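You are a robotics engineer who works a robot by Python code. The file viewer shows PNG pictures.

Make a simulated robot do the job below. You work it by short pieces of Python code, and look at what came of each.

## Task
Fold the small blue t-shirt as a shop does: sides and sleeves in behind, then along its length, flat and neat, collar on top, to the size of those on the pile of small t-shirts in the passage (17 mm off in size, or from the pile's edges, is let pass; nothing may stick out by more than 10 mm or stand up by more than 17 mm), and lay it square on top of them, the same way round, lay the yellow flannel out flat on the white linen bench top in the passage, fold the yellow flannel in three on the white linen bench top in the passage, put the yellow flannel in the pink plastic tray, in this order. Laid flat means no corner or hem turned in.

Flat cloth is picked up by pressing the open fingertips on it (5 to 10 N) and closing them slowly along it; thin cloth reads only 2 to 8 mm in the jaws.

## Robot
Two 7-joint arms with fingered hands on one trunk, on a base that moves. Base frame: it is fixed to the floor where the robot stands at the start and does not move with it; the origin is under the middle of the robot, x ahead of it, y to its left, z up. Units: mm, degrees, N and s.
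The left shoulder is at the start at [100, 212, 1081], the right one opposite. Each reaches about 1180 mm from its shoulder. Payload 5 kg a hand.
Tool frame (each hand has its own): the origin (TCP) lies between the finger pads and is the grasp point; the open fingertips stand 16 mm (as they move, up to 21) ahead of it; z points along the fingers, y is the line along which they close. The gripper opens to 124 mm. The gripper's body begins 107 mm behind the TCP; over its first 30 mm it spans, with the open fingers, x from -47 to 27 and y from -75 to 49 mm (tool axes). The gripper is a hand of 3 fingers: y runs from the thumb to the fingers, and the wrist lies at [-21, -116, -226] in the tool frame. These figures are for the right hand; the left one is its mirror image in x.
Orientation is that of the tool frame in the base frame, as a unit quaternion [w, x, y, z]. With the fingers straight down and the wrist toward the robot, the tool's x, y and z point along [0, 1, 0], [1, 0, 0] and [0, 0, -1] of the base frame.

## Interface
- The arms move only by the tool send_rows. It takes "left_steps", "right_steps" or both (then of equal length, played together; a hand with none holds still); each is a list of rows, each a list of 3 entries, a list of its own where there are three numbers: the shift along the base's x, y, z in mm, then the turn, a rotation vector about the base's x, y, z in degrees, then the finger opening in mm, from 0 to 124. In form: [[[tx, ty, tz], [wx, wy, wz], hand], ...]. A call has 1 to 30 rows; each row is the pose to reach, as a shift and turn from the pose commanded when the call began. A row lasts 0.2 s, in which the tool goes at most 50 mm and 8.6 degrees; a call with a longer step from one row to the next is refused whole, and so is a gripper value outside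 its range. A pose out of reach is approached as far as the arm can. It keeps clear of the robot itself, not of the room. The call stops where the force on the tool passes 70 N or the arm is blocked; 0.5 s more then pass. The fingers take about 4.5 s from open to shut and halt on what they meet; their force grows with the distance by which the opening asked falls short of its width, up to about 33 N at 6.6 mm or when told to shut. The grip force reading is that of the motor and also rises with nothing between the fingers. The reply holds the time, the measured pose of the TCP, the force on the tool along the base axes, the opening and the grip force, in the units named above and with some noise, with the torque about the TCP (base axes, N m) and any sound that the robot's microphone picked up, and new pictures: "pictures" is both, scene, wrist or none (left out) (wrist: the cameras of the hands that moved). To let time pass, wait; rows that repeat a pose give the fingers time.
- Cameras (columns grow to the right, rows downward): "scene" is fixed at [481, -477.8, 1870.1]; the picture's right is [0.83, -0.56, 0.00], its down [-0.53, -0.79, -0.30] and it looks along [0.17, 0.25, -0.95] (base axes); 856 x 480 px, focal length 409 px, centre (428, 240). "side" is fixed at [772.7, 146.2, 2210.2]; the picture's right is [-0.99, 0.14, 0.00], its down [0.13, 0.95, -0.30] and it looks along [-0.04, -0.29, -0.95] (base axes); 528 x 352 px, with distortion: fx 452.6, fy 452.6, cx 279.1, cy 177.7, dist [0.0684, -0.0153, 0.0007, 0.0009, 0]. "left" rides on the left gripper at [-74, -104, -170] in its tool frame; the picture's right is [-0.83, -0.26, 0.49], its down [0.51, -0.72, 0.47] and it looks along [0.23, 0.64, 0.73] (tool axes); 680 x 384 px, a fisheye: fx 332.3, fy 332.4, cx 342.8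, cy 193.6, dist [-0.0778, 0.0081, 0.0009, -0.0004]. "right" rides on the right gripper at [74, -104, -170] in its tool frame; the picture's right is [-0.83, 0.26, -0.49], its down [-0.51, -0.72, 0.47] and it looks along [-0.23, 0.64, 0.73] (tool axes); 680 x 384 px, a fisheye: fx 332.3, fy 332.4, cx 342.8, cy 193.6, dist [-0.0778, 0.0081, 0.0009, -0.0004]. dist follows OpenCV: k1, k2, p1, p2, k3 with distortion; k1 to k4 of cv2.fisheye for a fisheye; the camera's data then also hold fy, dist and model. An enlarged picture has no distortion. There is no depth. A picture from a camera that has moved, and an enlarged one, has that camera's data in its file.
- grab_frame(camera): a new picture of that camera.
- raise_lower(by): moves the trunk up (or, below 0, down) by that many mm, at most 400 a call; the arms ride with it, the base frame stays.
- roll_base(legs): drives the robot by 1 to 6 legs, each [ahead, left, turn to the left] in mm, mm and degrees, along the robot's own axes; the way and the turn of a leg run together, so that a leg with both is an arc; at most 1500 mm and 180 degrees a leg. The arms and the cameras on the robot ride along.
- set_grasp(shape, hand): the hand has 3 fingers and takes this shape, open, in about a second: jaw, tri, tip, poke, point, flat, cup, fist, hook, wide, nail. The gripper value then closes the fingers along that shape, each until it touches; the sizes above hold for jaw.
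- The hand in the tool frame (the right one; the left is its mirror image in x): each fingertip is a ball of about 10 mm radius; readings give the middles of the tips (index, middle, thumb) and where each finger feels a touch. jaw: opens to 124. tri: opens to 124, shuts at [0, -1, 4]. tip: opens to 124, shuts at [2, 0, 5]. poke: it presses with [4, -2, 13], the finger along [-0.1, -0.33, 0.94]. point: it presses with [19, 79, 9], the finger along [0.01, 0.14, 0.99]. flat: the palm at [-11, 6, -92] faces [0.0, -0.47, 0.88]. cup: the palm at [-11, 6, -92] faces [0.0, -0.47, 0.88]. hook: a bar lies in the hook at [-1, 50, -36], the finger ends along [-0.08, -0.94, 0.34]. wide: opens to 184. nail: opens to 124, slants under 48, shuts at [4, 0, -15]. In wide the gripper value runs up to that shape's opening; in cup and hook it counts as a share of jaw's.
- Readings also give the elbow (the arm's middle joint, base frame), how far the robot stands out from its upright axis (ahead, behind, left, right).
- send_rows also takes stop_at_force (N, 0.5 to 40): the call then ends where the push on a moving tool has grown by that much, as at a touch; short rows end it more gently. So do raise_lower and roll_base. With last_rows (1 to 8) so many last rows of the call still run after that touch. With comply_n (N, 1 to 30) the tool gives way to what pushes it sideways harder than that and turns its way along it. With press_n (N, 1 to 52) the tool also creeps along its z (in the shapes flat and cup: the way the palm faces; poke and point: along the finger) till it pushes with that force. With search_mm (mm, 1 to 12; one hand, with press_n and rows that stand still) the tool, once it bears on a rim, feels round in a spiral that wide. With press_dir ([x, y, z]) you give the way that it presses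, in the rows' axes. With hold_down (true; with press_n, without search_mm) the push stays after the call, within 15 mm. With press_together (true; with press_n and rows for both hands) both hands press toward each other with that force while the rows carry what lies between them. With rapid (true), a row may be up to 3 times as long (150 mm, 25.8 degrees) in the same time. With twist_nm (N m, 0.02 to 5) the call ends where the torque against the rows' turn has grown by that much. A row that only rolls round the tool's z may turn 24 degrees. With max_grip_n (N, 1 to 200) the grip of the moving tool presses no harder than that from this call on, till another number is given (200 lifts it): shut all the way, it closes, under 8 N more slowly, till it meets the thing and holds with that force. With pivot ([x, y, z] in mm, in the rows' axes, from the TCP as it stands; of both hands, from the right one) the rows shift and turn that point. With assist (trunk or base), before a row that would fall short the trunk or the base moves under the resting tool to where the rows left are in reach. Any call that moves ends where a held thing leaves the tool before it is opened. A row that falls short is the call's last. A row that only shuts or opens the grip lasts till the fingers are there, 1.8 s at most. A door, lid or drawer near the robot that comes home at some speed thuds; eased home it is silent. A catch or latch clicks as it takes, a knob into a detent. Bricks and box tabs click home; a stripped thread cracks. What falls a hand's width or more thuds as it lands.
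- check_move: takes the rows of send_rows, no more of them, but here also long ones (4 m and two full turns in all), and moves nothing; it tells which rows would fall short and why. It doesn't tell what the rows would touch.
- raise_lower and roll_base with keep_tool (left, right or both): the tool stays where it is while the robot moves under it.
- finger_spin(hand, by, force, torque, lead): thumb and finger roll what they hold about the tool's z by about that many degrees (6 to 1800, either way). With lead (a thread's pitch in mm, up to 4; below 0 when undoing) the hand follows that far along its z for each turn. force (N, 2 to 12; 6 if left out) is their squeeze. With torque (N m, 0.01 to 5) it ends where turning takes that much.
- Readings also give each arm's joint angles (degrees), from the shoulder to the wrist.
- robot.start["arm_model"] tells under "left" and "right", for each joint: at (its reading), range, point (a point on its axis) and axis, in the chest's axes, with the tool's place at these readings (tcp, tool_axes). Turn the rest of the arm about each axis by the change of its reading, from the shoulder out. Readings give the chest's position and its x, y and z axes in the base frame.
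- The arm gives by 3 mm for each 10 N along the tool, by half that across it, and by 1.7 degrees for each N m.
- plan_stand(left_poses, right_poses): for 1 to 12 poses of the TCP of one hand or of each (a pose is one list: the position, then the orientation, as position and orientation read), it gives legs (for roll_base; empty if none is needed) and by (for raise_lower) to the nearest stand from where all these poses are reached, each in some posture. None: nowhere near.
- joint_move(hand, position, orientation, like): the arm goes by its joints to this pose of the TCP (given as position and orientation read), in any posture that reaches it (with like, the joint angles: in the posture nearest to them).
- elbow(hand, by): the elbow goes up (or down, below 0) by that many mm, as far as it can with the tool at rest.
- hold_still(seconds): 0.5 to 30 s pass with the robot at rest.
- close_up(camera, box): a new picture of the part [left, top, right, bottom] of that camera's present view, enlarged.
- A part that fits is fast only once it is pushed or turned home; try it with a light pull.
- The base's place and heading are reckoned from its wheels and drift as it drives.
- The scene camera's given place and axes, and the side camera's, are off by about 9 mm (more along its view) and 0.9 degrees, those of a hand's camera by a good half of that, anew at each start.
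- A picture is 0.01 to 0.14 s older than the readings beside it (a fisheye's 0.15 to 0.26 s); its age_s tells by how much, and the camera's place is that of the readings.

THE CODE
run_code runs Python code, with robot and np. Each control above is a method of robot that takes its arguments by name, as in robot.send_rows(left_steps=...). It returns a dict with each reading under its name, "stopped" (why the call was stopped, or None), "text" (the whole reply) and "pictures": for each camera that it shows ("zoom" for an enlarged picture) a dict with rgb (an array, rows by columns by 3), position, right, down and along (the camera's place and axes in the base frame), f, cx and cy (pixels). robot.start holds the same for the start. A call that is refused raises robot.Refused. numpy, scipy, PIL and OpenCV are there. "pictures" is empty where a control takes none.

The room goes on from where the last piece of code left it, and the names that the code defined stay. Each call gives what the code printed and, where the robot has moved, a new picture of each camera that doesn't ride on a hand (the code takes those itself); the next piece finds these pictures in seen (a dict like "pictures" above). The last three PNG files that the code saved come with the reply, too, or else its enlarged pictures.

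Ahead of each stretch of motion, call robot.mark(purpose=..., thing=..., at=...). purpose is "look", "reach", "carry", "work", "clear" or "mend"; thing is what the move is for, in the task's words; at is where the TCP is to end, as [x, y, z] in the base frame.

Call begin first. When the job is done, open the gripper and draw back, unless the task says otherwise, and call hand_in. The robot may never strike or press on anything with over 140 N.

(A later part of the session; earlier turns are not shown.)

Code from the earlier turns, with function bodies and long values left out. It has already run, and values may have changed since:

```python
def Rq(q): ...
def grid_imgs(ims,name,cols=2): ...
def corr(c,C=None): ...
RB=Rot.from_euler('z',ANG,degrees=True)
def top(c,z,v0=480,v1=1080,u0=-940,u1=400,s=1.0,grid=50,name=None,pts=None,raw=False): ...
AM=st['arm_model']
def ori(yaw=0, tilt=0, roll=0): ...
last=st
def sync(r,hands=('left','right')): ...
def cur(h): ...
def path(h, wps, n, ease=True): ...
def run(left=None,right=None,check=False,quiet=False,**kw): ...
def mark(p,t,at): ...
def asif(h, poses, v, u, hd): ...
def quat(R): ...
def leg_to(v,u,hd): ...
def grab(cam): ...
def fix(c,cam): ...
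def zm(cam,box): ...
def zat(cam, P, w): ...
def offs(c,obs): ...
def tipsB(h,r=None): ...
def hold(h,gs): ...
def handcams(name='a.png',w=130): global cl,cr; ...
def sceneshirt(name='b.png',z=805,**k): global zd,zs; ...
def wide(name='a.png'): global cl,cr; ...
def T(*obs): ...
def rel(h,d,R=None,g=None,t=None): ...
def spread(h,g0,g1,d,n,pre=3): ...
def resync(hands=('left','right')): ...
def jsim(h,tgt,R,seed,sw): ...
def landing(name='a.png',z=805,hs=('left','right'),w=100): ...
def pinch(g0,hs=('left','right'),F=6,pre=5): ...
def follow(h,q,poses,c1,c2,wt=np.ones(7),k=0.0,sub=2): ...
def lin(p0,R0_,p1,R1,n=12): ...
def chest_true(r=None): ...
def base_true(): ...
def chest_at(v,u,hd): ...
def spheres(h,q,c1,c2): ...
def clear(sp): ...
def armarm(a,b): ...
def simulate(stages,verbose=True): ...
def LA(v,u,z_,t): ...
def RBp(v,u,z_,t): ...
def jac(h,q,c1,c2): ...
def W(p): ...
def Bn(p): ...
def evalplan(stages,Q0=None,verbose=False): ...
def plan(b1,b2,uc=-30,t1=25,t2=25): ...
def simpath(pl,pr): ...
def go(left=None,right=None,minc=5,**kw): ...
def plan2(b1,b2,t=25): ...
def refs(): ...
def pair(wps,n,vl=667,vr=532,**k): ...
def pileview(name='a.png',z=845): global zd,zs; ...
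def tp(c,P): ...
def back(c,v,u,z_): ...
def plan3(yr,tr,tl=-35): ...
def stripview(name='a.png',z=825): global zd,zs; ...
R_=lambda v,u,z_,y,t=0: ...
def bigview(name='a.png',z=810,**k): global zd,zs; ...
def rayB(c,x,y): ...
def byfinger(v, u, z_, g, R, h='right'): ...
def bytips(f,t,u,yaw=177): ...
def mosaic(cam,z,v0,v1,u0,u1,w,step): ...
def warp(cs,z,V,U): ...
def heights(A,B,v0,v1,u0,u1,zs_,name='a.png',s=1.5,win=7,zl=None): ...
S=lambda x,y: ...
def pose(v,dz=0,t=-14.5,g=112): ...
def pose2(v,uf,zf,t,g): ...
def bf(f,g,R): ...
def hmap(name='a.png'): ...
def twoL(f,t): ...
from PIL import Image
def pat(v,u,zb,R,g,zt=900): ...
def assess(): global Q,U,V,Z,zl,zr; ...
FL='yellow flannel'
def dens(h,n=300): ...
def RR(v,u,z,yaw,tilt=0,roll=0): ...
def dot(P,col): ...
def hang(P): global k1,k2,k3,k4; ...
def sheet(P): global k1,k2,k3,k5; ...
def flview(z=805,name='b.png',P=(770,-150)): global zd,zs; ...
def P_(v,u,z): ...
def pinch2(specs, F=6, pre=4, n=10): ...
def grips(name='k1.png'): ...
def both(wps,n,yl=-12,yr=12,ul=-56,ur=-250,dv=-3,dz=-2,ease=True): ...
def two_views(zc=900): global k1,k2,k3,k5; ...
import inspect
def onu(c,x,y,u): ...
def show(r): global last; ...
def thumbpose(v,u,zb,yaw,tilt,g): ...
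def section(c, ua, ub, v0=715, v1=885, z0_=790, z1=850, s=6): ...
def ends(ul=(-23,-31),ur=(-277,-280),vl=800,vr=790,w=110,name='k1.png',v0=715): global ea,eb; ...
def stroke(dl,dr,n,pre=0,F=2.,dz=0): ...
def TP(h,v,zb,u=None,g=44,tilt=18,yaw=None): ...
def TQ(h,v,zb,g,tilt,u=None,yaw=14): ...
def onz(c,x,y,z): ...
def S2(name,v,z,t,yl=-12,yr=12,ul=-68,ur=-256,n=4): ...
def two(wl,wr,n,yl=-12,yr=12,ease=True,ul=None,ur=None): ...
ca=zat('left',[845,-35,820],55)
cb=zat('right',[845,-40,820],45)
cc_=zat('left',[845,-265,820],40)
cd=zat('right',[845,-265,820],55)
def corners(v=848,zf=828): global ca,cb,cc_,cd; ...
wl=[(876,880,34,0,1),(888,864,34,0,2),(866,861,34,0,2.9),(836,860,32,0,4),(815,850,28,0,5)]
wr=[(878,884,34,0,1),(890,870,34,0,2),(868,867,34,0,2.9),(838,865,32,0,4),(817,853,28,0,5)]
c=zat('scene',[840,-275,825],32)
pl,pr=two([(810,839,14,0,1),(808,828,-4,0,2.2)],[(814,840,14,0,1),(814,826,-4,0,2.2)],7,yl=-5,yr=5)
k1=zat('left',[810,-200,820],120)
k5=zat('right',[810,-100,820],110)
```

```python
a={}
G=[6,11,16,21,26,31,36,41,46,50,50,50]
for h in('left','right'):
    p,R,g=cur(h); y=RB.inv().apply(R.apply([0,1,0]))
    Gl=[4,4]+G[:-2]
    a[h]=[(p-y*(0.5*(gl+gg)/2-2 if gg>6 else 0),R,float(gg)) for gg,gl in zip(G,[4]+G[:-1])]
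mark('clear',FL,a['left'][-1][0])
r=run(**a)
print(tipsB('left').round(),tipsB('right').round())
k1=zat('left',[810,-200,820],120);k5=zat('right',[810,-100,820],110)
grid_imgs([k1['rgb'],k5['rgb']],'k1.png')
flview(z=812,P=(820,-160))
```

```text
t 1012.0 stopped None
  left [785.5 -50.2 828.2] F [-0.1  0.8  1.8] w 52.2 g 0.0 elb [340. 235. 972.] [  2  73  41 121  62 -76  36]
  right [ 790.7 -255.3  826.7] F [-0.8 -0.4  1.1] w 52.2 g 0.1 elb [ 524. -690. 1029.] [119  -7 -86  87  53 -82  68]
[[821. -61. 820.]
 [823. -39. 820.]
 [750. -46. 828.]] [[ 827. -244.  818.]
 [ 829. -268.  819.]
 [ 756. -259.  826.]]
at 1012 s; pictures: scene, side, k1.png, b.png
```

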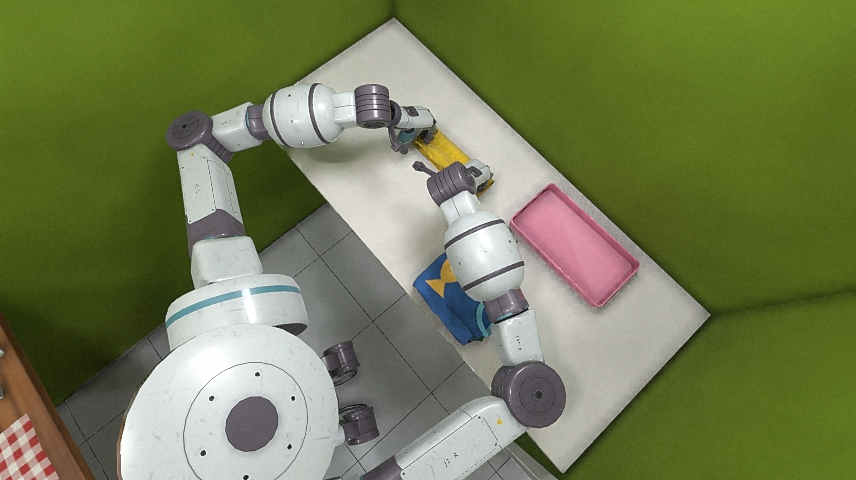

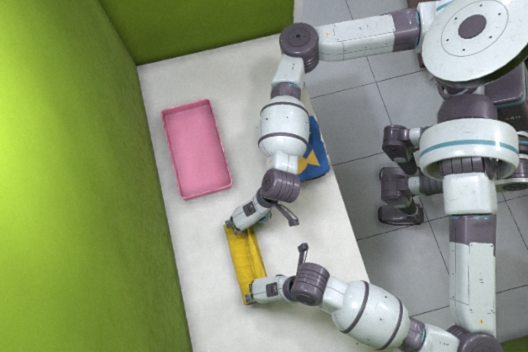

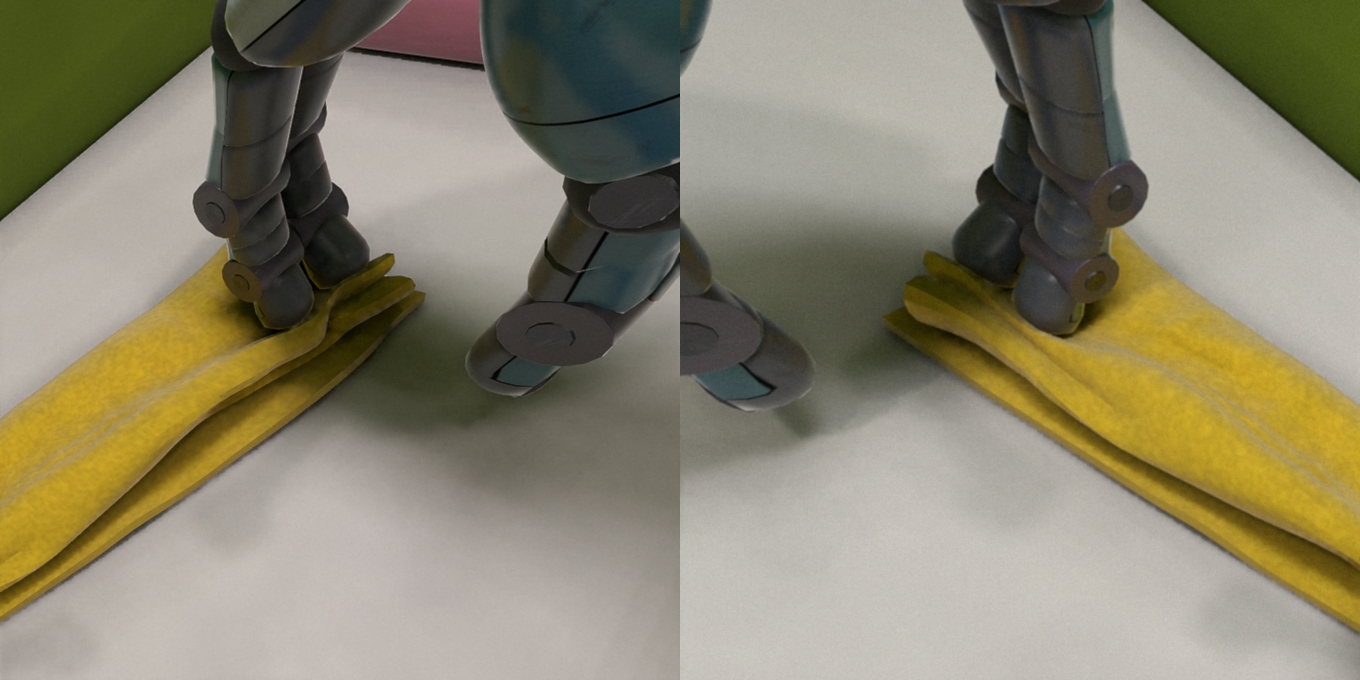

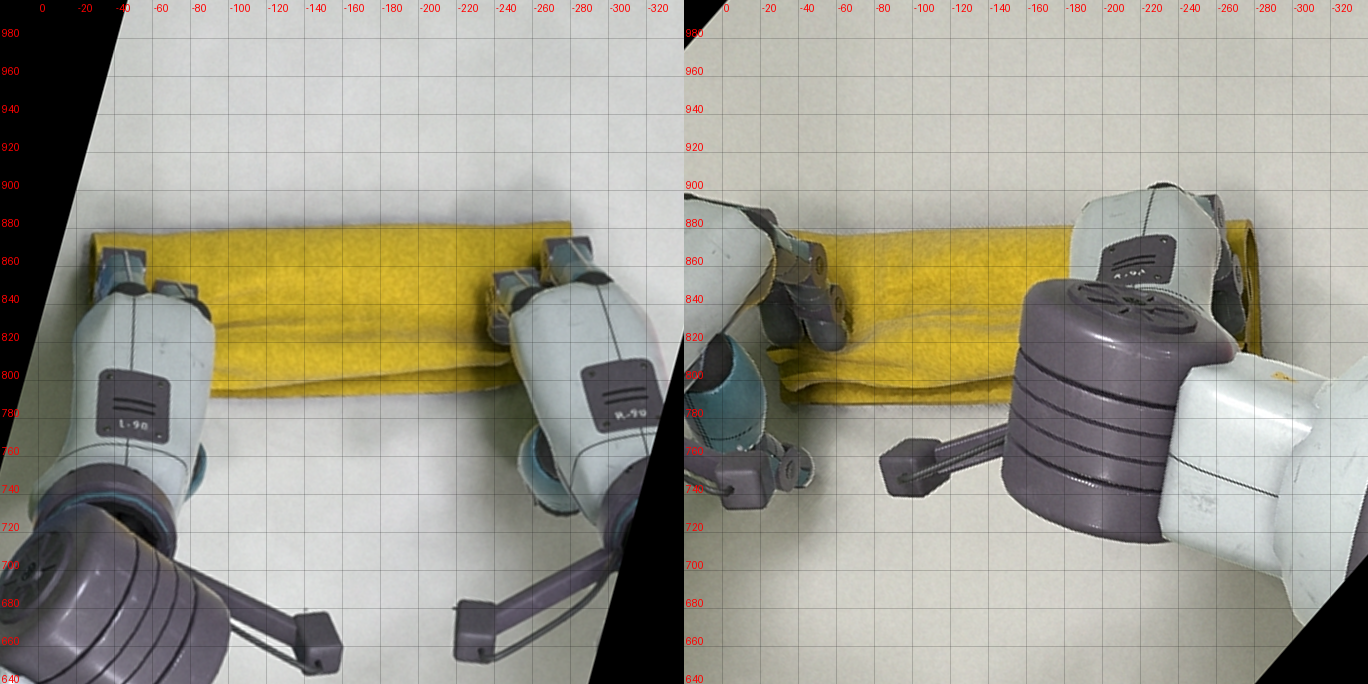

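```python
a={}
for h in('left','right'):
    p,R,g=cur(h); a[h]=[(p+np.array([0,0,dz]),R,50.) for dz in(5,14,26,36)]
mark('clear',FL,a['left'][-1][0])
r=run(**a)
k1=zat('left',[820,-215,818],95);k5=zat('right',[815,-85,818],95)
ca=zat('left',[815,-45,818],75);cd=zat('right',[820,-260,818],75)
grid_imgs([k1['rgb'],k5['rgb'],ca['rgb'],cd['rgb']],'k1.png')
c=zat('scene',[835,-270,815],32);Image.fromarray(c['rgb']).save('k3.png')
flview(z=815,P=(820,-160))
```

```text
t 1013.4 stopped None
  left [784.5 -50.  863.3] F [-0.2  0.7 -0.4] w 50.7 g 0.1 elb [347. 235. 980.] [  4  74  44 121  65 -79  35]
  right [ 790.3 -255.6  861.2] F [-0.9 -0.5 -1.6] w 48.5 g 0.0 elb [ 527. -693. 1072.] [125  -7 -87  87  58 -81  69]
at 1013 s; pictures: scene, side, k1.png, k3.png, b.png
```

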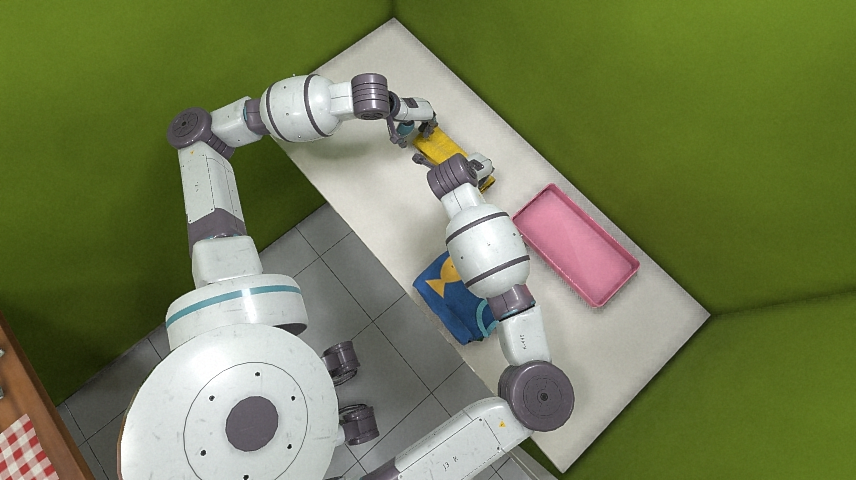

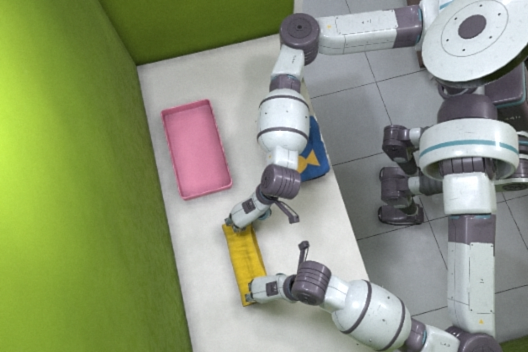

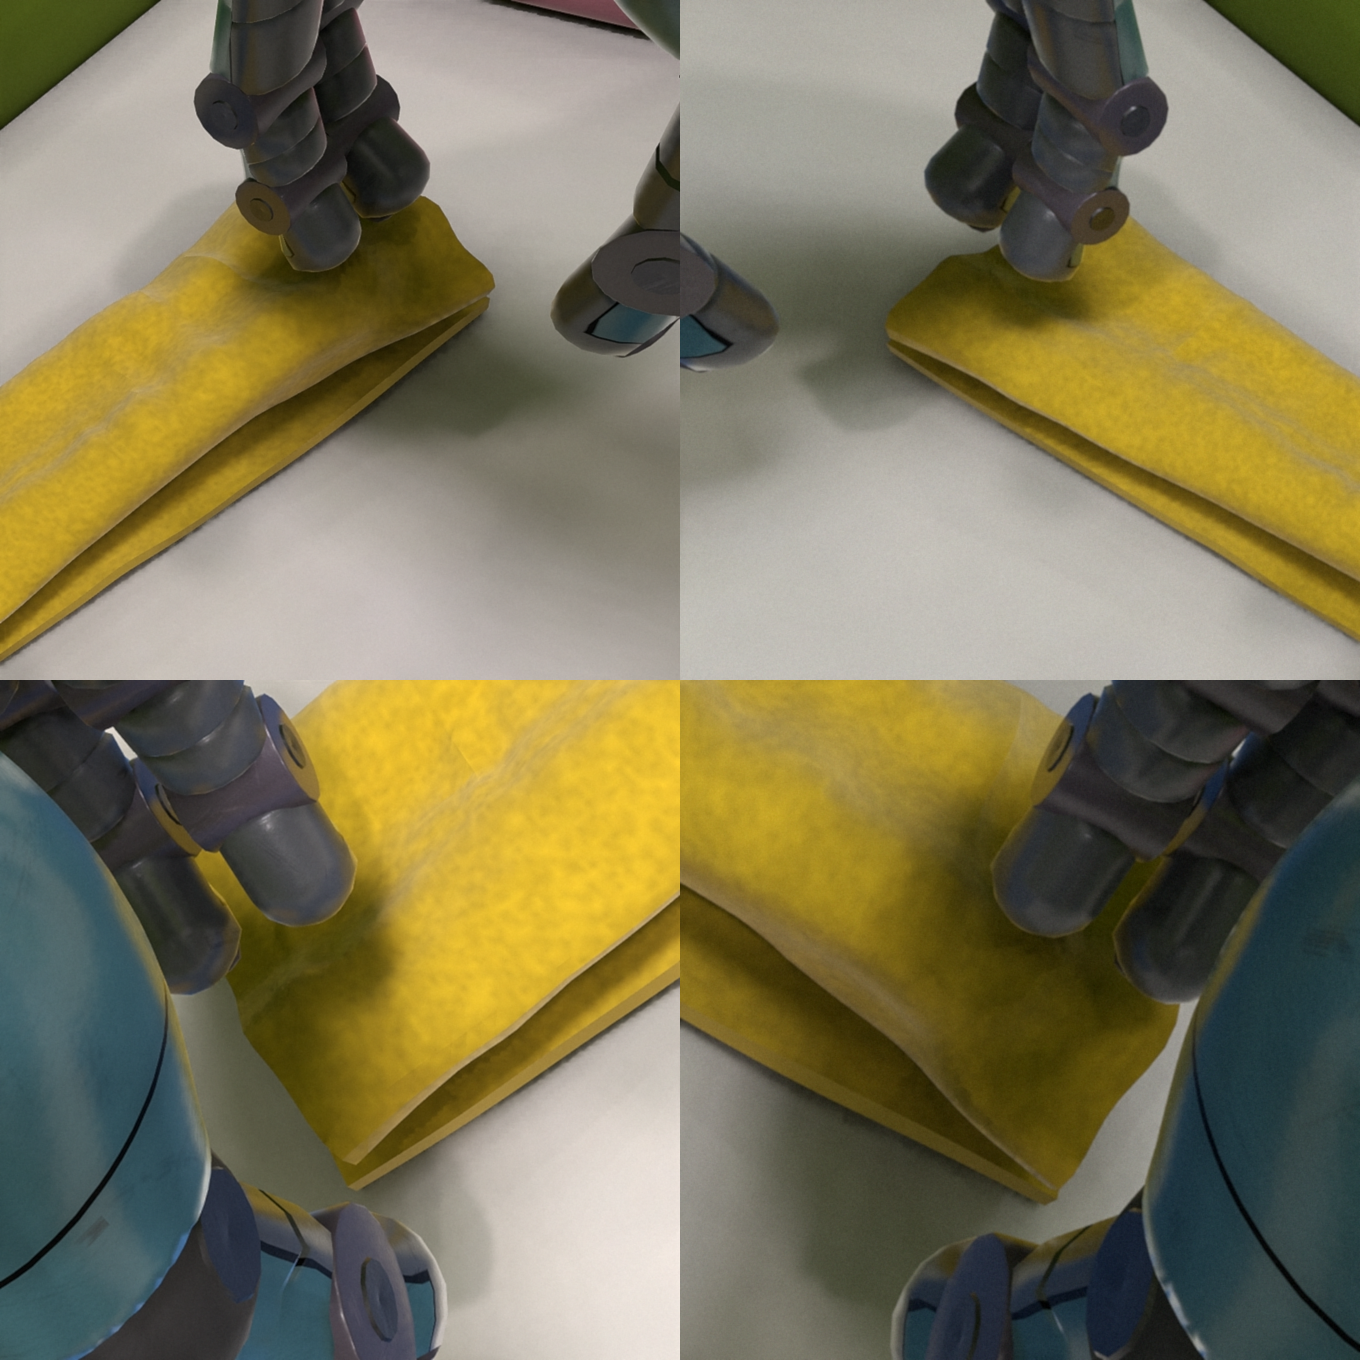

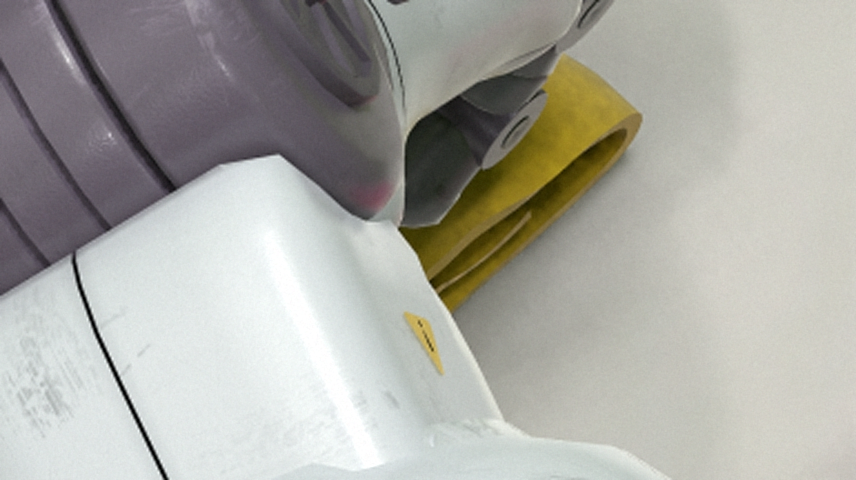

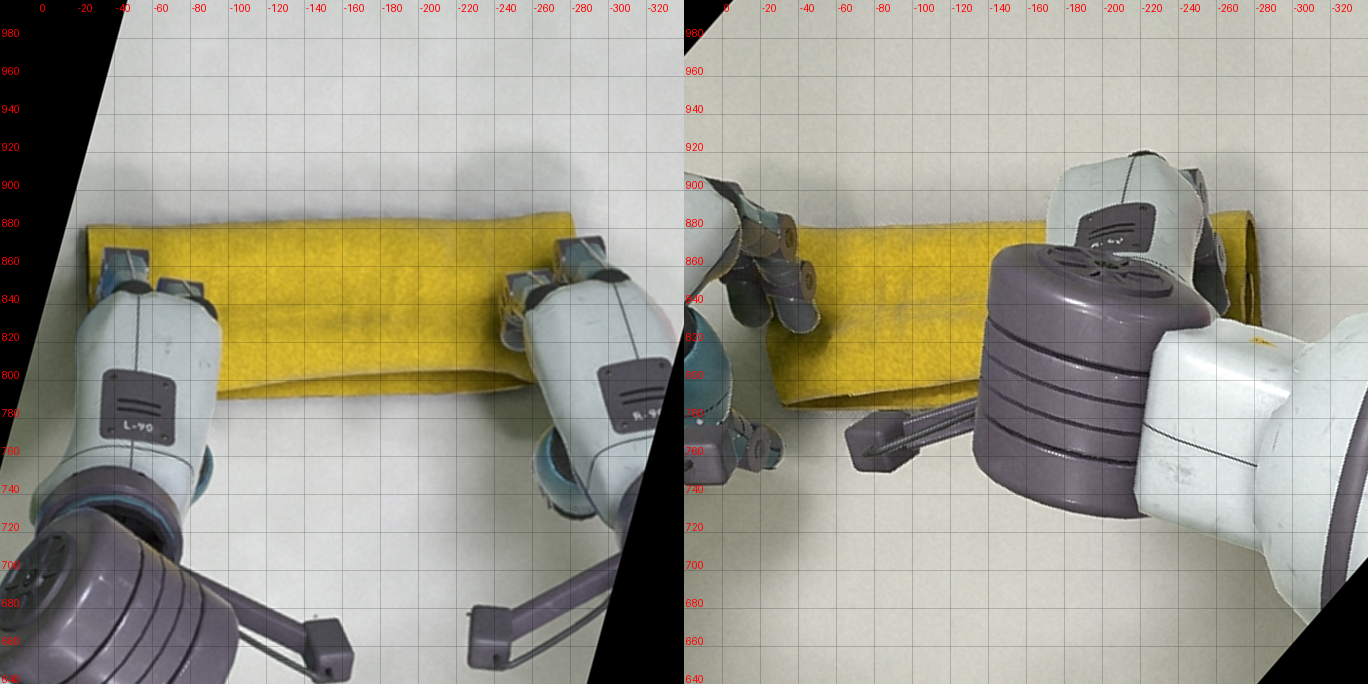

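```python
d=zat('side',[850,-28,812],18); Image.fromarray(d['rgb']).resize((1056,704),Image.BICUBIC).save('k2.png')
print('flap tip R',[onu(c,530,213,u) for u in(-274,-278,-282)])
print('fold R top/bottom',onu(c,641,117,-280),onu(c,600,150,-280),onu(c,580,188,-282))
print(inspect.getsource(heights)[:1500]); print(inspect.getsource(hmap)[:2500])
```

```text
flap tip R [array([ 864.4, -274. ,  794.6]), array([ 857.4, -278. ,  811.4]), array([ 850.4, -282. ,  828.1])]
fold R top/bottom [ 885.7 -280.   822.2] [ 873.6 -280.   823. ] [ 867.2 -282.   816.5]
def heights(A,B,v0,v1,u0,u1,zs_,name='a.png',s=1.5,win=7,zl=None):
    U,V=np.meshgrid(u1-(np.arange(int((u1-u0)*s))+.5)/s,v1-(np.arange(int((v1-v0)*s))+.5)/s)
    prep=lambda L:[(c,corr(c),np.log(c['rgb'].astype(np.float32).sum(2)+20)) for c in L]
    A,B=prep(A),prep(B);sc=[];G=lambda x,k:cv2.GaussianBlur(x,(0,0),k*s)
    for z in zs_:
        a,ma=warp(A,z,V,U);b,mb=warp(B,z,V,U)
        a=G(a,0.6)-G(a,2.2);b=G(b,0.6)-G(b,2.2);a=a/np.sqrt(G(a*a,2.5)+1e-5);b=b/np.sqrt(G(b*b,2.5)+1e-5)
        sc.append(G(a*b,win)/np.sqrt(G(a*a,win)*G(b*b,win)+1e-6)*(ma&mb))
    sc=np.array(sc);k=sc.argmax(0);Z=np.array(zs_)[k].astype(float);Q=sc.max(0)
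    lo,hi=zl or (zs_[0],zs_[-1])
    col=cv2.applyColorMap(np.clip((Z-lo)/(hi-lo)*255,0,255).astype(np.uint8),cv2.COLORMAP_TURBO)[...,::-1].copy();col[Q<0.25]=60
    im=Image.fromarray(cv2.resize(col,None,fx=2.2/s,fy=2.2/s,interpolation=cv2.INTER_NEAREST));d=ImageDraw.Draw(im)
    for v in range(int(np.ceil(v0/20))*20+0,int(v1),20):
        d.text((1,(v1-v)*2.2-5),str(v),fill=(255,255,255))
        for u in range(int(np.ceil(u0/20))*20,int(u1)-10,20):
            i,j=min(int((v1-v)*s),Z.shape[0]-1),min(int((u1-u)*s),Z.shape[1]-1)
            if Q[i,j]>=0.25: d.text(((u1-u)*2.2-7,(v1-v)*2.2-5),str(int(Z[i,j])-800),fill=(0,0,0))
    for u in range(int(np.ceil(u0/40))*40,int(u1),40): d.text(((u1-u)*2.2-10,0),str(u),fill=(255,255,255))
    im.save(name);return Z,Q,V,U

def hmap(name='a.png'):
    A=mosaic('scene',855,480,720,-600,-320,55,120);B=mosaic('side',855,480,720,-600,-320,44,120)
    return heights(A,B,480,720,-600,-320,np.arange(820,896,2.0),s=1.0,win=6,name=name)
at 1013 s; pictures: k2.png
```

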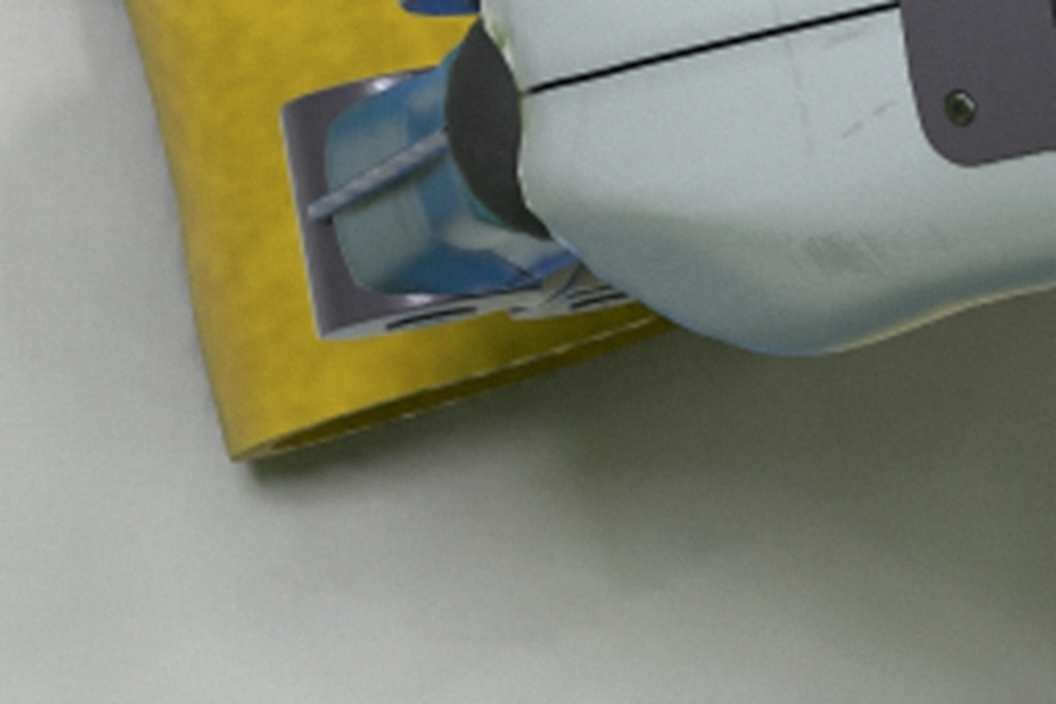

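```python
A=[zat('left',[835,u,815],62) for u in(-60,-110,-160,-210,-260)];B=[zat('right',[835,u,815],62) for u in(-50,-100,-150,-200,-250)]
Z,Q,V,U=heights(A,B,780,900,-300,-10,np.arange(798,850,1.5),name='a.png',s=2.0,win=4)
im=Image.open('a.png');im.resize((im.width*2,im.height*2)).save('a.png')
```

```text
at 1013 s; pictures: a.png
```

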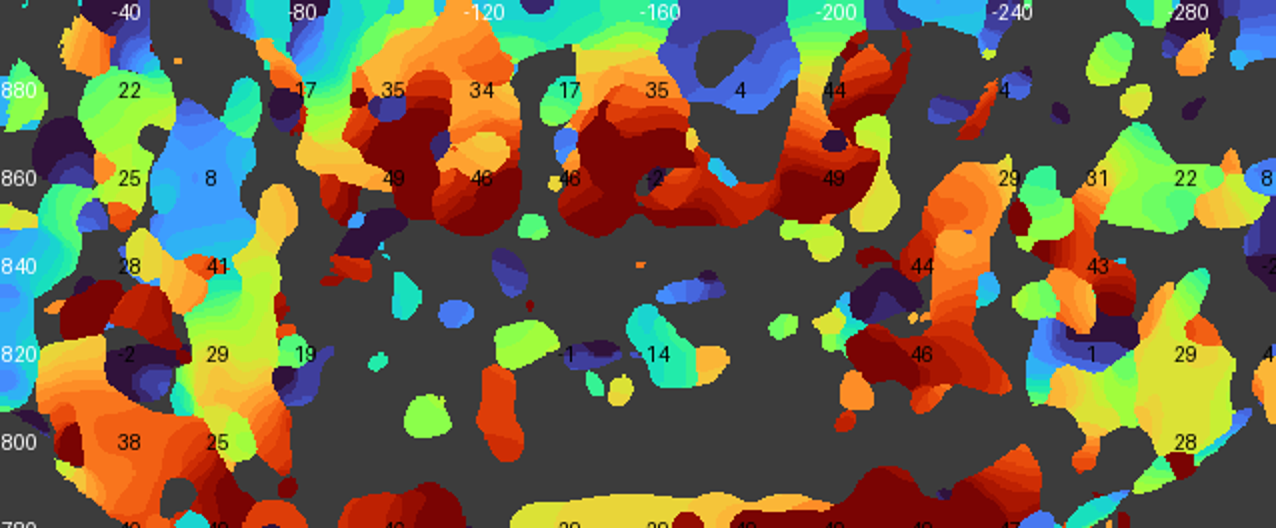

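```python
a=zat('left',[835,-150,815],150);b=zat('right',[835,-150,815],150)
print(Bn(np.array(corr(a)['position'])),Bn(np.array(corr(b)['position'])))
ims=[top(x,801,v0=760,v1=930,u0=-320,u1=20,s=3,grid=20) for x in(a,b)]
Image.fromarray(np.vstack([np.array(i) for i in ims])).save('a.png')
```

```text
[ 686.88892375 -114.34624045 1042.57528736] [ 695.15985969 -188.47940127 1035.54140788]
at 1013 s; pictures: a.png
```

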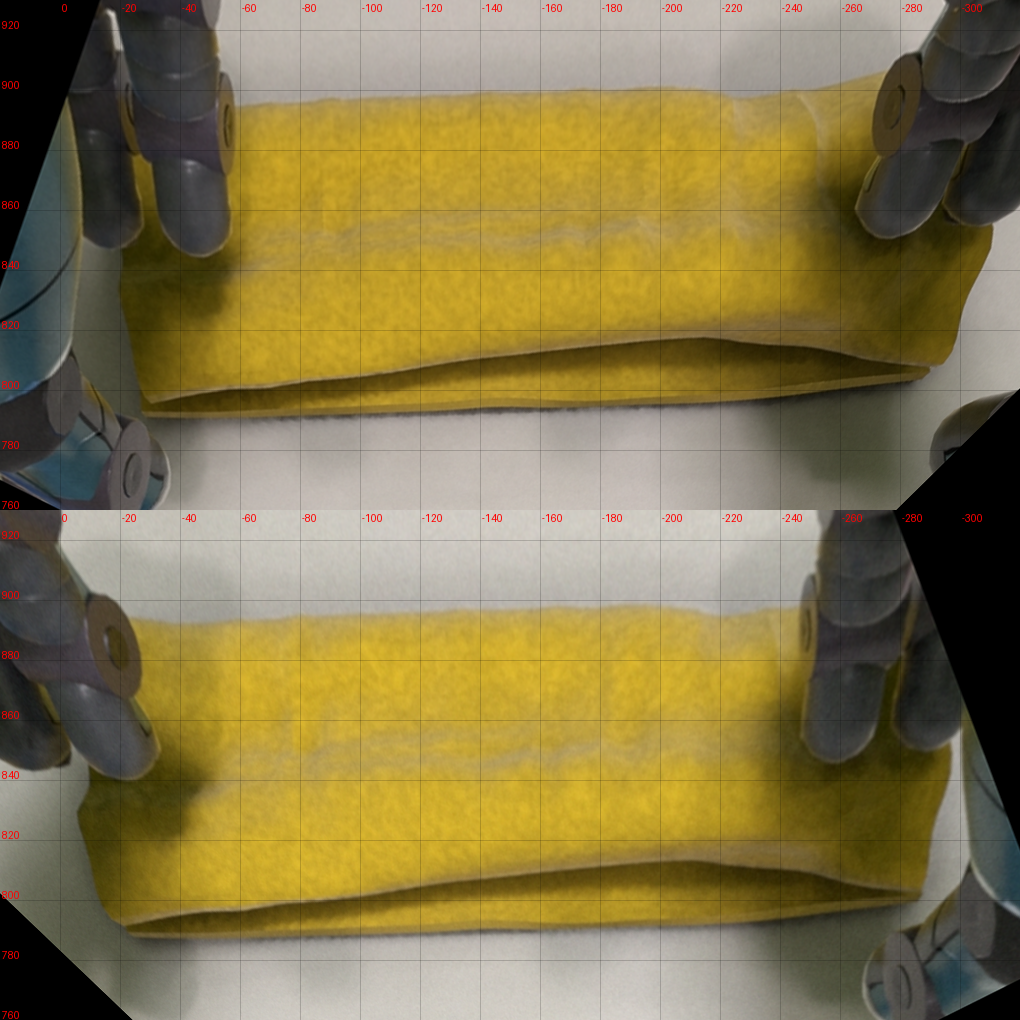

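```python
print(base_true(), last['chest position'])
```

```text
(array([  38.96848703, -372.11831051,    0.        ]), np.float64(-14.2)) [172.2, -386.9, 1095.0]
at 1013 s; pictures: none, as the robot has not moved
```

```python
def clear(sp):
    best=(1e9,'')
    for (v,u,z_),rr,nm in sp:
        ds={'Lwall':367-u,'back':1050-v,'Rwall':np.hypot(max(0,450-v),max(0,u+913)) if (v<450 or u>-913) else u+913,'frame2':np.hypot(max(0,v+315),max(0,u+913)),
            'bench':np.hypot(max(0,495-v),max(0,z_-801,765-z_)),'pile':np.linalg.norm([max(0,507-v,v-696),max(0,-578-u,u+346),max(0,z_-868)]),'tray':np.linalg.norm([max(0,835-v,v-1020),max(0,-720-u,u+365),max(0,z_-852)])}
        for k,d in ds.items():
            if d-rr<best[0]: best=(round(d-rr),nm+'/'+k)
    return best
def nullsweep(h,q,pose,c1,c2,step=6,N=14):
    rg=np.array(AM[h]['range'],float);out=[]
    for sgn in(1,-1):
        qq=np.array(q,float);prev=None
        for i in range(N):
            _,_,Jm,_=jac(h,qq,c1,c2);n=np.linalg.svd(Jm)[2][-1]
            if prev is None: n=n*sgn*np.sign(n[0])
            elif n@prev<0: n=-n
            prev=n;q2=qq+n*step
            if (q2>rg[:,1]-2).any() or (q2<rg[:,0]+2).any(): break
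            qq,e,_=follow(h,q2,[(pose[0],pose[1],0)],c1,c2)[0]
            sp=spheres(h,qq,c1,c2);out.append((sgn*(i+1),qq,clear(sp),sp[3][0].round()))
    return sorted(out,key=lambda x:x[0])
print(np.array(AM['right']['range']).tolist(),np.array(AM['left']['range']).tolist())
def traystages(base,yl=-12,yr=12,t=-5,ul=-440,ur=-620):
    return [dict(name='base',base=base,left=RR(830,-60,900,-12,-5),right=RR(830,-240,900,12,-5),n=4),dict(name='pick',left=RR(835,-60,822,-12,-5),right=RR(840,-240,822,12,-5),n=2),dict(name='up',left=RR(850,-80,940,-12,-5),right=RR(850,-260,940,12,-5),n=2),
      dict(name='over',left=RR(900,ul,930,yl,t),right=RR(900,ur,930,yr,t),n=6),dict(name='down',left=RR(915,ul,826,yl,t),right=RR(915,ur,826,yr,t),n=2),dict(name='open',left=RR(945,ul,830,yl,t),right=RR(945,ur,830,yr,t),n=1)]
w,E,Q=evalplan(traystages([39,-372,-14.2]),verbose=True)
c1,c2=chest_true()
for x in nullsweep('right',Q['right'],RR(945,-620,830,12,-5),c1,c2): print(x[0],x[1].round(),x[2],x[3])
```

```text
[[-66.0, 170.0], [-23.0, 147.0], [-147.0, 147.0], [2.0, 144.0], [-164.0, 164.0], [-115.0, 115.0], [-172.0, 172.0]] [[-66.0, 170.0], [-23.0, 147.0], [-147.0, 147.0], [2.0, 144.0], [-164.0, 164.0], [-115.0, 115.0], [-172.0, 172.0]]
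base arm-arm (24, 'cam/cam')
     l [  6  83  42 113  74 -74  28] err 0 (60, 'elbow/Lwall') elb [ 388  230 1038]
     r [127 -10 -84  78  63 -77  56] err 0 (119, 'thumb/pile') elb [ 530 -668 1089]
pick arm-arm (24, 'cam/cam')
     l [  2  82  36 113  69 -66  30] err 0 (63, 'elbow/Lwall') elb [ 382  232 1029]
     r [122 -10 -88  76  59 -73  56] err 0 (76, 'knuck/bench') elb [ 530 -665 1048]
up arm-arm (24, 'cam/cam')
     l [  7  89  41 110  78 -73  30] err 0 (67, 'elbow/Lwall') elb [ 414  221 1085]
     r [129  -9 -82  75  66 -78  52] err 0 (128, 'knuck/tray') elb [ 529 -673 1110]
over arm-arm (24, 'cam/cam')
     l [-14 136  45 102  84 -54  67] err 0 (88, 'knuck/back') elb [ 600  -32 1295]
     r [125  19 -78  78  73 -72  25] err 0 (-48, 'elbow/Rwall') elb [ 441 -891 1082]
down arm-arm (24, 'cam/cam')
     l [-22 138  42 100  75 -48  74] err 0 (29, 'knuck/tray') elb [ 628  -52 1253]
     r [119  18 -81  75  69 -65  25] err 0 (-46, 'elbow/Rwall') elb [ 444 -883 1031]
open arm-arm (24, 'cam/cam')
     l [-24 139  43  95  79 -47  69] err 0 (33, 'knuck/tray') elb [ 634  -63 1249]
     r [120  15 -81  68  70 -64  21] err 0 (-17, 'elbow/Rwall') elb [ 460 -858 1035]
-14 [ 95.  -4. -27.  68.  26. -89.  -1.] (-5, 'elbow/bench') [ 466. -717.  862.]
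-13 [ 96.  -2. -31.  68.  29. -88.   1.] (2, 'elbow/bench') [ 465. -732.  868.]
-12 [ 97.   0. -34.  68.  33. -87.   3.] (9, 'elbow/bench') [ 464. -747.  876.]
-11 [ 99.   2. -38.  68.  36. -86.   5.] (18, 'elbow/bench') [ 463. -761.  885.]
-10 [100.   4. -42.  68.  39. -84.   7.] (28, 'elbow/bench') [ 463. -775.  895.]
-9 [102.   5. -45.  68.  43. -83.   9.] (33, 'knuck/tray') [ 462. -788.  906.]
-8 [103.   7. -49.  68.  46. -81.  11.] (33, 'knuck/tray') [ 462. -800.  918.]
-7 [105.   8. -53.  68.  49. -79.  12.] (30, 'elbow/Rwall') [ 461. -811.  931.]
-6 [107.  10. -57.  68.  52. -77.  14.] (20, 'elbow/Rwall') [ 461. -821.  944.]
-5 [109.  11. -61.  68.  55. -75.  15.] (11, 'elbow/Rwall') [ 460. -830.  958.]
-4 [111.  12. -65.  68.  58. -73.  17.] (3, 'elbow/Rwall') [ 460. -838.  973.]
-3 [113.  13. -69.  68.  61. -71.  18.] (-4, 'elbow/Rwall') [ 460. -845.  988.]
-2 [115.  14. -73.  68.  64. -69.  19.] (-9, 'elbow/Rwall') [ 460. -850. 1003.]
-1 [117.  14. -77.  68.  67. -67.  20.] (-14, 'elbow/Rwall') [ 460. -855. 1019.]
1 [122.  15. -85.  68.  73. -62.  22.] (-20, 'elbow/Rwall') [ 461. -861. 1051.]
2 [124.  15. -89.  68.  76. -60.  23.] (-21, 'elbow/Rwall') [ 461. -862. 1067.]
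3 [127.  15. -93.  68.  79. -58.  23.] (-20, 'elbow/Rwall') [ 461. -861. 1083.]
4 [129.  15. -97.  68.  82. -55.  24.] (-19, 'elbow/Rwall') [ 462. -860. 1099.]
5 [ 131.   14. -101.   68.   85.  -53.   24.] (-17, 'elbow/Rwall') [ 462. -858. 1115.]
6 [ 133.   14. -105.   68.   88.  -51.   24.] (-13, 'elbow/Rwall') [ 463. -854. 1131.]
7 [ 135.   13. -109.   68.   92.  -48.   24.] (-9, 'elbow/Rwall') [ 463. -850. 1146.]
8 [ 137.   13. -112.   68.   95.  -46.   24.] (-4, 'elbow/Rwall') [ 464. -845. 1160.]
9 [ 139.   12. -116.   68.   99.  -44.   24.] (3, 'elbow/Rwall') [ 465. -838. 1175.]
10 [ 141.   11. -120.   68.  102.  -42.   23.] (10, 'elbow/Rwall') [ 466. -831. 1188.]
11 [ 143.   10. -123.   68.  106.  -39.   22.] (18, 'elbow/Rwall') [ 467. -823. 1201.]
12 [ 145.    8. -127.   68.  110.  -37.   21.] (27, 'elbow/Rwall') [ 467. -814. 1213.]
13 [ 146.    7. -130.   68.  114.  -35.   20.] (33, 'knuck/tray') [ 468. -805. 1224.]
14 [ 148.    6. -133.   68.  118.  -34.   18.] (33, 'knuck/tray') [ 469. -796. 1234.]
at 1013 s; pictures: none, as the robot has not moved
```

```python
res=[]
for hd,vmin in((7.2,12),(-3,25),(-14.2,39),(-24,52),(-32.6,62)):
    for u in(-340,-310,-280,-250):
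        w,E,Q=evalplan(traystages([vmin,u,hd],ur=-612,ul=-434))
        res.append((w,E,hd,u)); print(hd,u,w,E)
```

```text
7.2 -340 (-54, 'over right elbow/Rwall') 159
7.2 -310 (-33, 'over right elbow/Rwall') 180
7.2 -280 (-10, 'over right elbow/Rwall') 208
7.2 -250 (14, 'down right elbow/Rwall') 232
-3 -340 (-45, 'over right elbow/Rwall') 41
-3 -310 (-24, 'over right elbow/Rwall') 63
-3 -280 (-3, 'over right elbow/Rwall') 90
-3 -250 (9, 'base left elbow/Lwall') 110
-14.2 -340 (-25, 'over right elbow/Rwall') 0
-14.2 -310 (-5, 'over right elbow/Rwall') 0
-14.2 -280 (-6, 'base left elbow/Lwall') 0
-14.2 -250 (-22, 'base left elbow/Lwall') 0
-24 -340 (-1, 'over right elbow/Rwall') 0
-24 -310 (19, 'over right elbow/Rwall') 0
-24 -280 (25, 'pick left elbow/Lwall') 0
-24 -250 (-3, 'pick left elbow/Lwall') 0
-32.6 -340 (21, 'up left elbow/bench') 52
-32.6 -310 (21, 'up left elbow/bench') 81
-32.6 -280 (21, 'pick left elbow/bench') 0
-32.6 -250 (20, 'pick left elbow/bench') 0
at 1013 s; pictures: none, as the robot has not moved
```

```python
def traystages(base,yl=-12,yr=12,t=-5,ul=-436,ur=-612,pl_=-68,pr_=-244):
    return [dict(name='base',base=base,left=RR(835,pl_,880,-12,-5),right=RR(840,pr_,880,12,-5),n=4),dict(name='pick',left=RR(835,pl_,822,-12,-5),right=RR(840,pr_,822,12,-5),n=2),dict(name='up',left=RR(865,pl_-30,925,-12,-5),right=RR(868,pr_-30,925,12,-5),n=2),
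      dict(name='over',left=RR(905,ul,920,yl,t),right=RR(905,ur,920,yr,t),n=6),dict(name='down',left=RR(918,ul,826,yl,t),right=RR(918,ur,826,yr,t),n=2),dict(name='open',left=RR(945,ul,830,yl,t),right=RR(945,ur,830,yr,t),n=1)]
for hd,vmin in((-24,52),(-27,55),(-30,59)):
    for u in(-300,-285,-270):
        for yr in(12,22):
            w,E,Q=evalplan(traystages([vmin,u,hd],yr=yr))
            print(hd,u,yr,w,E)
w,E,Q=evalplan(traystages([55,-285,-27]),verbose=True)
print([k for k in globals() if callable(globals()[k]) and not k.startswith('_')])
```

```text
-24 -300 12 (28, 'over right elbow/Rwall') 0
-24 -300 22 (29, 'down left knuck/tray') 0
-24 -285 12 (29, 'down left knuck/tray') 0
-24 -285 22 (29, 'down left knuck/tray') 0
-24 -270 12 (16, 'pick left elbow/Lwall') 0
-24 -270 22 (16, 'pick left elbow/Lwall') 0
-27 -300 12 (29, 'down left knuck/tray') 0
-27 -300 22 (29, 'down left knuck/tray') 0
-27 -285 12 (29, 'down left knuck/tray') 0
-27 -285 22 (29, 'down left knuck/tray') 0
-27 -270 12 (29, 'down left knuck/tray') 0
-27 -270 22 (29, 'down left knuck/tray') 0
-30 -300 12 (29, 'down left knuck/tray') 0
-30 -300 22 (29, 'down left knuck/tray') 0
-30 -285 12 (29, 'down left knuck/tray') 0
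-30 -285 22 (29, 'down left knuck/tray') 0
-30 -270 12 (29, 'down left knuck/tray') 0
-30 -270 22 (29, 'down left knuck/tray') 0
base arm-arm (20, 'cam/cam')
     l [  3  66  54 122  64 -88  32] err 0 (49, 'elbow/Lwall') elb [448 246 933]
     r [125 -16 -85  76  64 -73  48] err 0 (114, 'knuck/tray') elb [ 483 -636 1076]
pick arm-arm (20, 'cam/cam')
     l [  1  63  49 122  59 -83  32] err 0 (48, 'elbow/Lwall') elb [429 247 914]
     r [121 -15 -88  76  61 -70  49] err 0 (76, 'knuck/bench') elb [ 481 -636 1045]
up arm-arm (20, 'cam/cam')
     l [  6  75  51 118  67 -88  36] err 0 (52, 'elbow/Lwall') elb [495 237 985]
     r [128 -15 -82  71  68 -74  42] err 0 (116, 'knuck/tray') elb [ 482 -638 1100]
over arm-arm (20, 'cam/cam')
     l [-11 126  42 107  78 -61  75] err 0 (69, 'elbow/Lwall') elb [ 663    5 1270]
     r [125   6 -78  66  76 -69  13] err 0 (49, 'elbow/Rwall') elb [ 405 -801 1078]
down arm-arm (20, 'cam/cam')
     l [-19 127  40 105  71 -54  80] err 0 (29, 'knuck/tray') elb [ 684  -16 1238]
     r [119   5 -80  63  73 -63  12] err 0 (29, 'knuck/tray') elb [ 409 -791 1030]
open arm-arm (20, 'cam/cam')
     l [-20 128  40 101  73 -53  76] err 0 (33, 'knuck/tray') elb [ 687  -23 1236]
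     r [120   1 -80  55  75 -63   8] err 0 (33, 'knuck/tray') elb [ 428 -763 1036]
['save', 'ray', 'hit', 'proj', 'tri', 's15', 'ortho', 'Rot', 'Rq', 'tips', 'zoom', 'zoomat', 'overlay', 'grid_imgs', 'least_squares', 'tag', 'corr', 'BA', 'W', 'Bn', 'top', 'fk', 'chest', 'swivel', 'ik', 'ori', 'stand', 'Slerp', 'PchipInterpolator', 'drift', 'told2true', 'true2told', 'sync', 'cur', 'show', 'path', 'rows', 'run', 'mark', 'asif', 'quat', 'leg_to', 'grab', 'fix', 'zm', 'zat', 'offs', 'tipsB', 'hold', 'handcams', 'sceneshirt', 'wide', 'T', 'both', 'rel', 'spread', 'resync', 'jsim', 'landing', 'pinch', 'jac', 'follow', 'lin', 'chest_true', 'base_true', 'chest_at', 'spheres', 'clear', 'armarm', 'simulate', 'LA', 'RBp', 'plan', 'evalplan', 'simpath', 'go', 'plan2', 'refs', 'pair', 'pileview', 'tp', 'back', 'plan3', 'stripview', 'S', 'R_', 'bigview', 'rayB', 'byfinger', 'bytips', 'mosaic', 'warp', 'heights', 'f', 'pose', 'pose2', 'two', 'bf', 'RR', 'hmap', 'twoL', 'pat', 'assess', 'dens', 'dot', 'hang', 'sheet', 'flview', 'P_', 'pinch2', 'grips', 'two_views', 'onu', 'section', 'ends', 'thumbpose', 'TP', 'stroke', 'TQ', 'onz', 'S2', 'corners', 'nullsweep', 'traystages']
at 1013 s; pictures: none, as the robot has not moved
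```

```python
pl=path('left',[([815,-58,890],ori(-8,-4),52,1),([860,-73,898],ori(-12,-5),54,2)],6)
pr=path('right',[([820,-249,890],ori(8,-4),52,1),([865,-250,898],ori(12,-5),54,2)],6)
mark('reach',FL,[860,-73,825])
r=go(left=pl,right=pr)
w,E,Q=evalplan([dict(name='base',base=[58,-283,-28],n=6)],verbose=True)
assert w[0]>25 and E<3
r=robot.roll_base(legs=[leg_to(58,-283,-28)],keep_tool='both'); show(r); sync(r); print(r['text'][:300]); print(base_true())
flview(z=815,P=(820,-160))
```

```text
sim left [  5  89  38 109  76 -69  30] err 0 (60, 'elbow/Lwall')
sim right [126 -11 -84  71  64 -75  51] err 0 (117, 'thumb/pile')
sim arm-arm (21, 'cam/cam')
t 1015.1 stopped None
  left [860.  -72.3 897.2] F [-0.6  1.  -0.2] w 53.6 g 0.0 elb [ 412.  222. 1081.] [  5  89  38 109  76 -69  30]
  right [ 865.2 -251.   895.8] F [-0.6 -0.9 -1.9] w 51.7 g 0.0 elb [ 531. -659. 1093.] [127 -11 -85  72  65 -74  51]
base arm-arm (23, 'cam/cam')
     l [  6  68  52 119  64 -90  31] err 0 (59, 'elbow/Lwall') elb [475 236 940]
     r [126 -18 -84  71  67 -72  44] err 0 (122, 'knuck/back') elb [ 484 -623 1090]
t 1017.6 stopped None
  left [860.3 -70.9 897.3] F [ 0.1  1.1 -0.4] w 53.6 g 0.1 elb [473. 238. 942.] [  5  68  53 119  64 -89  32]
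  right [ 864.8 -249.   896. ] F [-1.3 -0.3 -1.7] w 51.7 g 0.0 elb [ 485. -621. 1089.] [127 -18 -84  71  66 -72  44]
clock: 1017.6
left_position: [868.1, 36.7, 897.3]
left_orientation: [-0.031, 0.734, 0.678, -0.027]
left_contact_force: [0.0, 1.1, -0.4]
left_moment: [-0.18, -0.03, -0.06]
left_grip_width: 53.6
left_grip_force: 0.1
left_shape: jaw
left_fingertips: [[-7.6, 35.3, 3.3], [16.2, 36.0, 6.0], [0.3, -38.5, 4
(array([  60.06935848, -284.87501149,    0.        ]), np.float64(-28.1))
at 1018 s; pictures: scene, side, b.png
```

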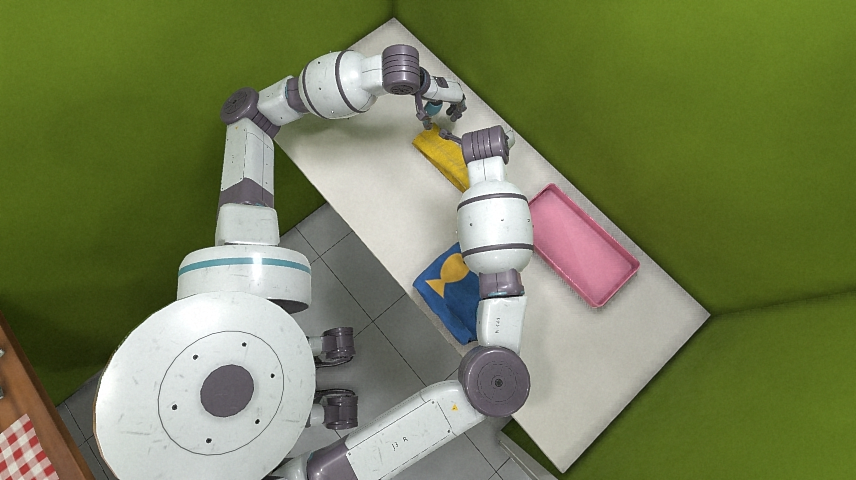

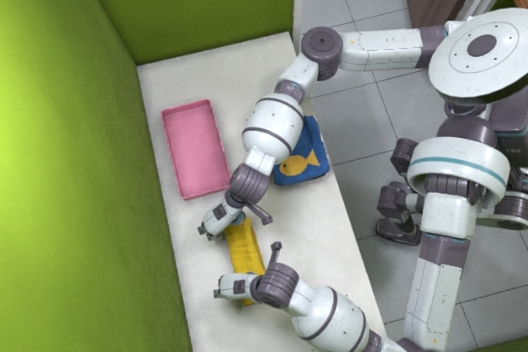

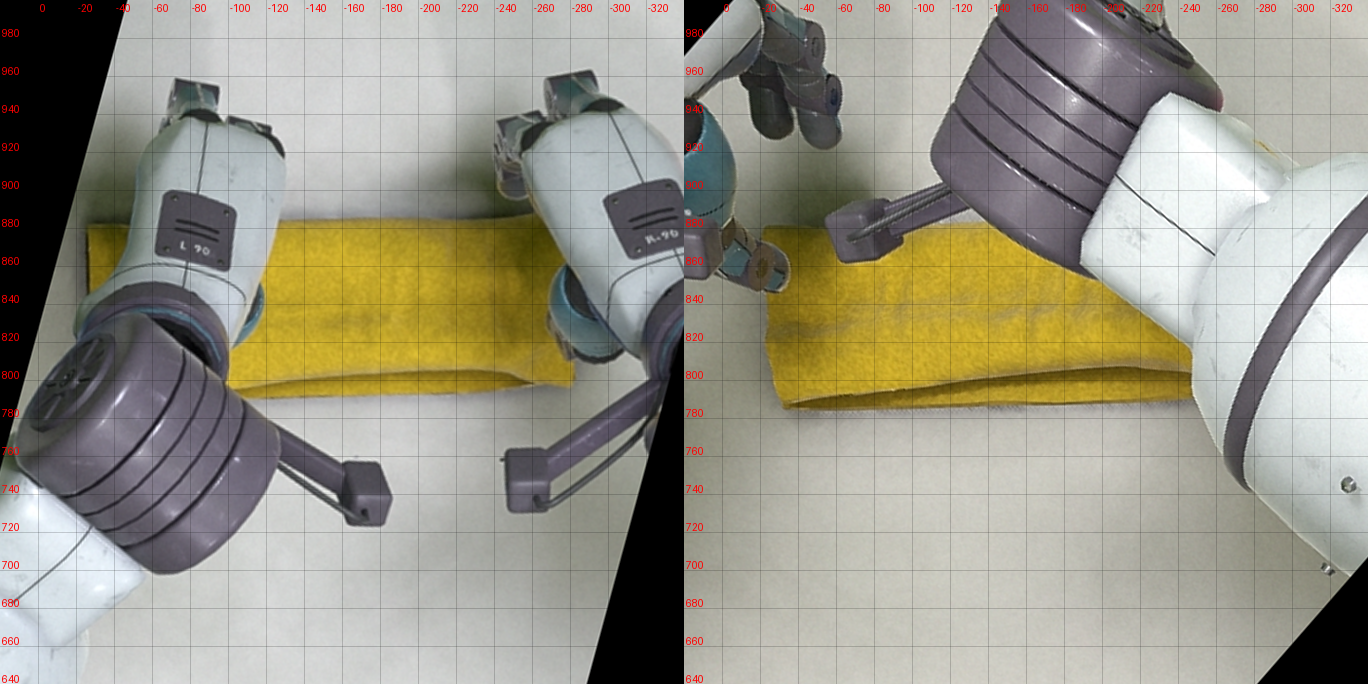

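```python
a=zat('left',[835,-150,815],150);b=zat('right',[835,-150,815],150)
print(Bn(np.array(corr(a)['position'])),Bn(np.array(corr(b)['position'])))
ims=[top(x,804,v0=760,v1=930,u0=-320,u1=20,s=3,grid=20) for x in(a,b)]
Image.fromarray(np.vstack([np.array(i) for i in ims])).save('a.png')
ts=zat('scene',[927,-542,830],100);td=zat('side',[927,-542,830],85)
ims=[top(x,z,v0=810,v1=1060,u0=-750,u1=-330,s=1.6,grid=20) for z in(850,804) for x in(td,ts)]
Image.fromarray(np.vstack([np.hstack([np.array(i) for i in ims[:2]]),np.hstack([np.array(i) for i in ims[2:]])])).save('b.png')
```

```text
[ 755.86502382 -124.68613285 1076.18106586] [ 764.12297594 -193.97995852 1071.93294773]
at 1018 s; pictures: a.png, b.png
```

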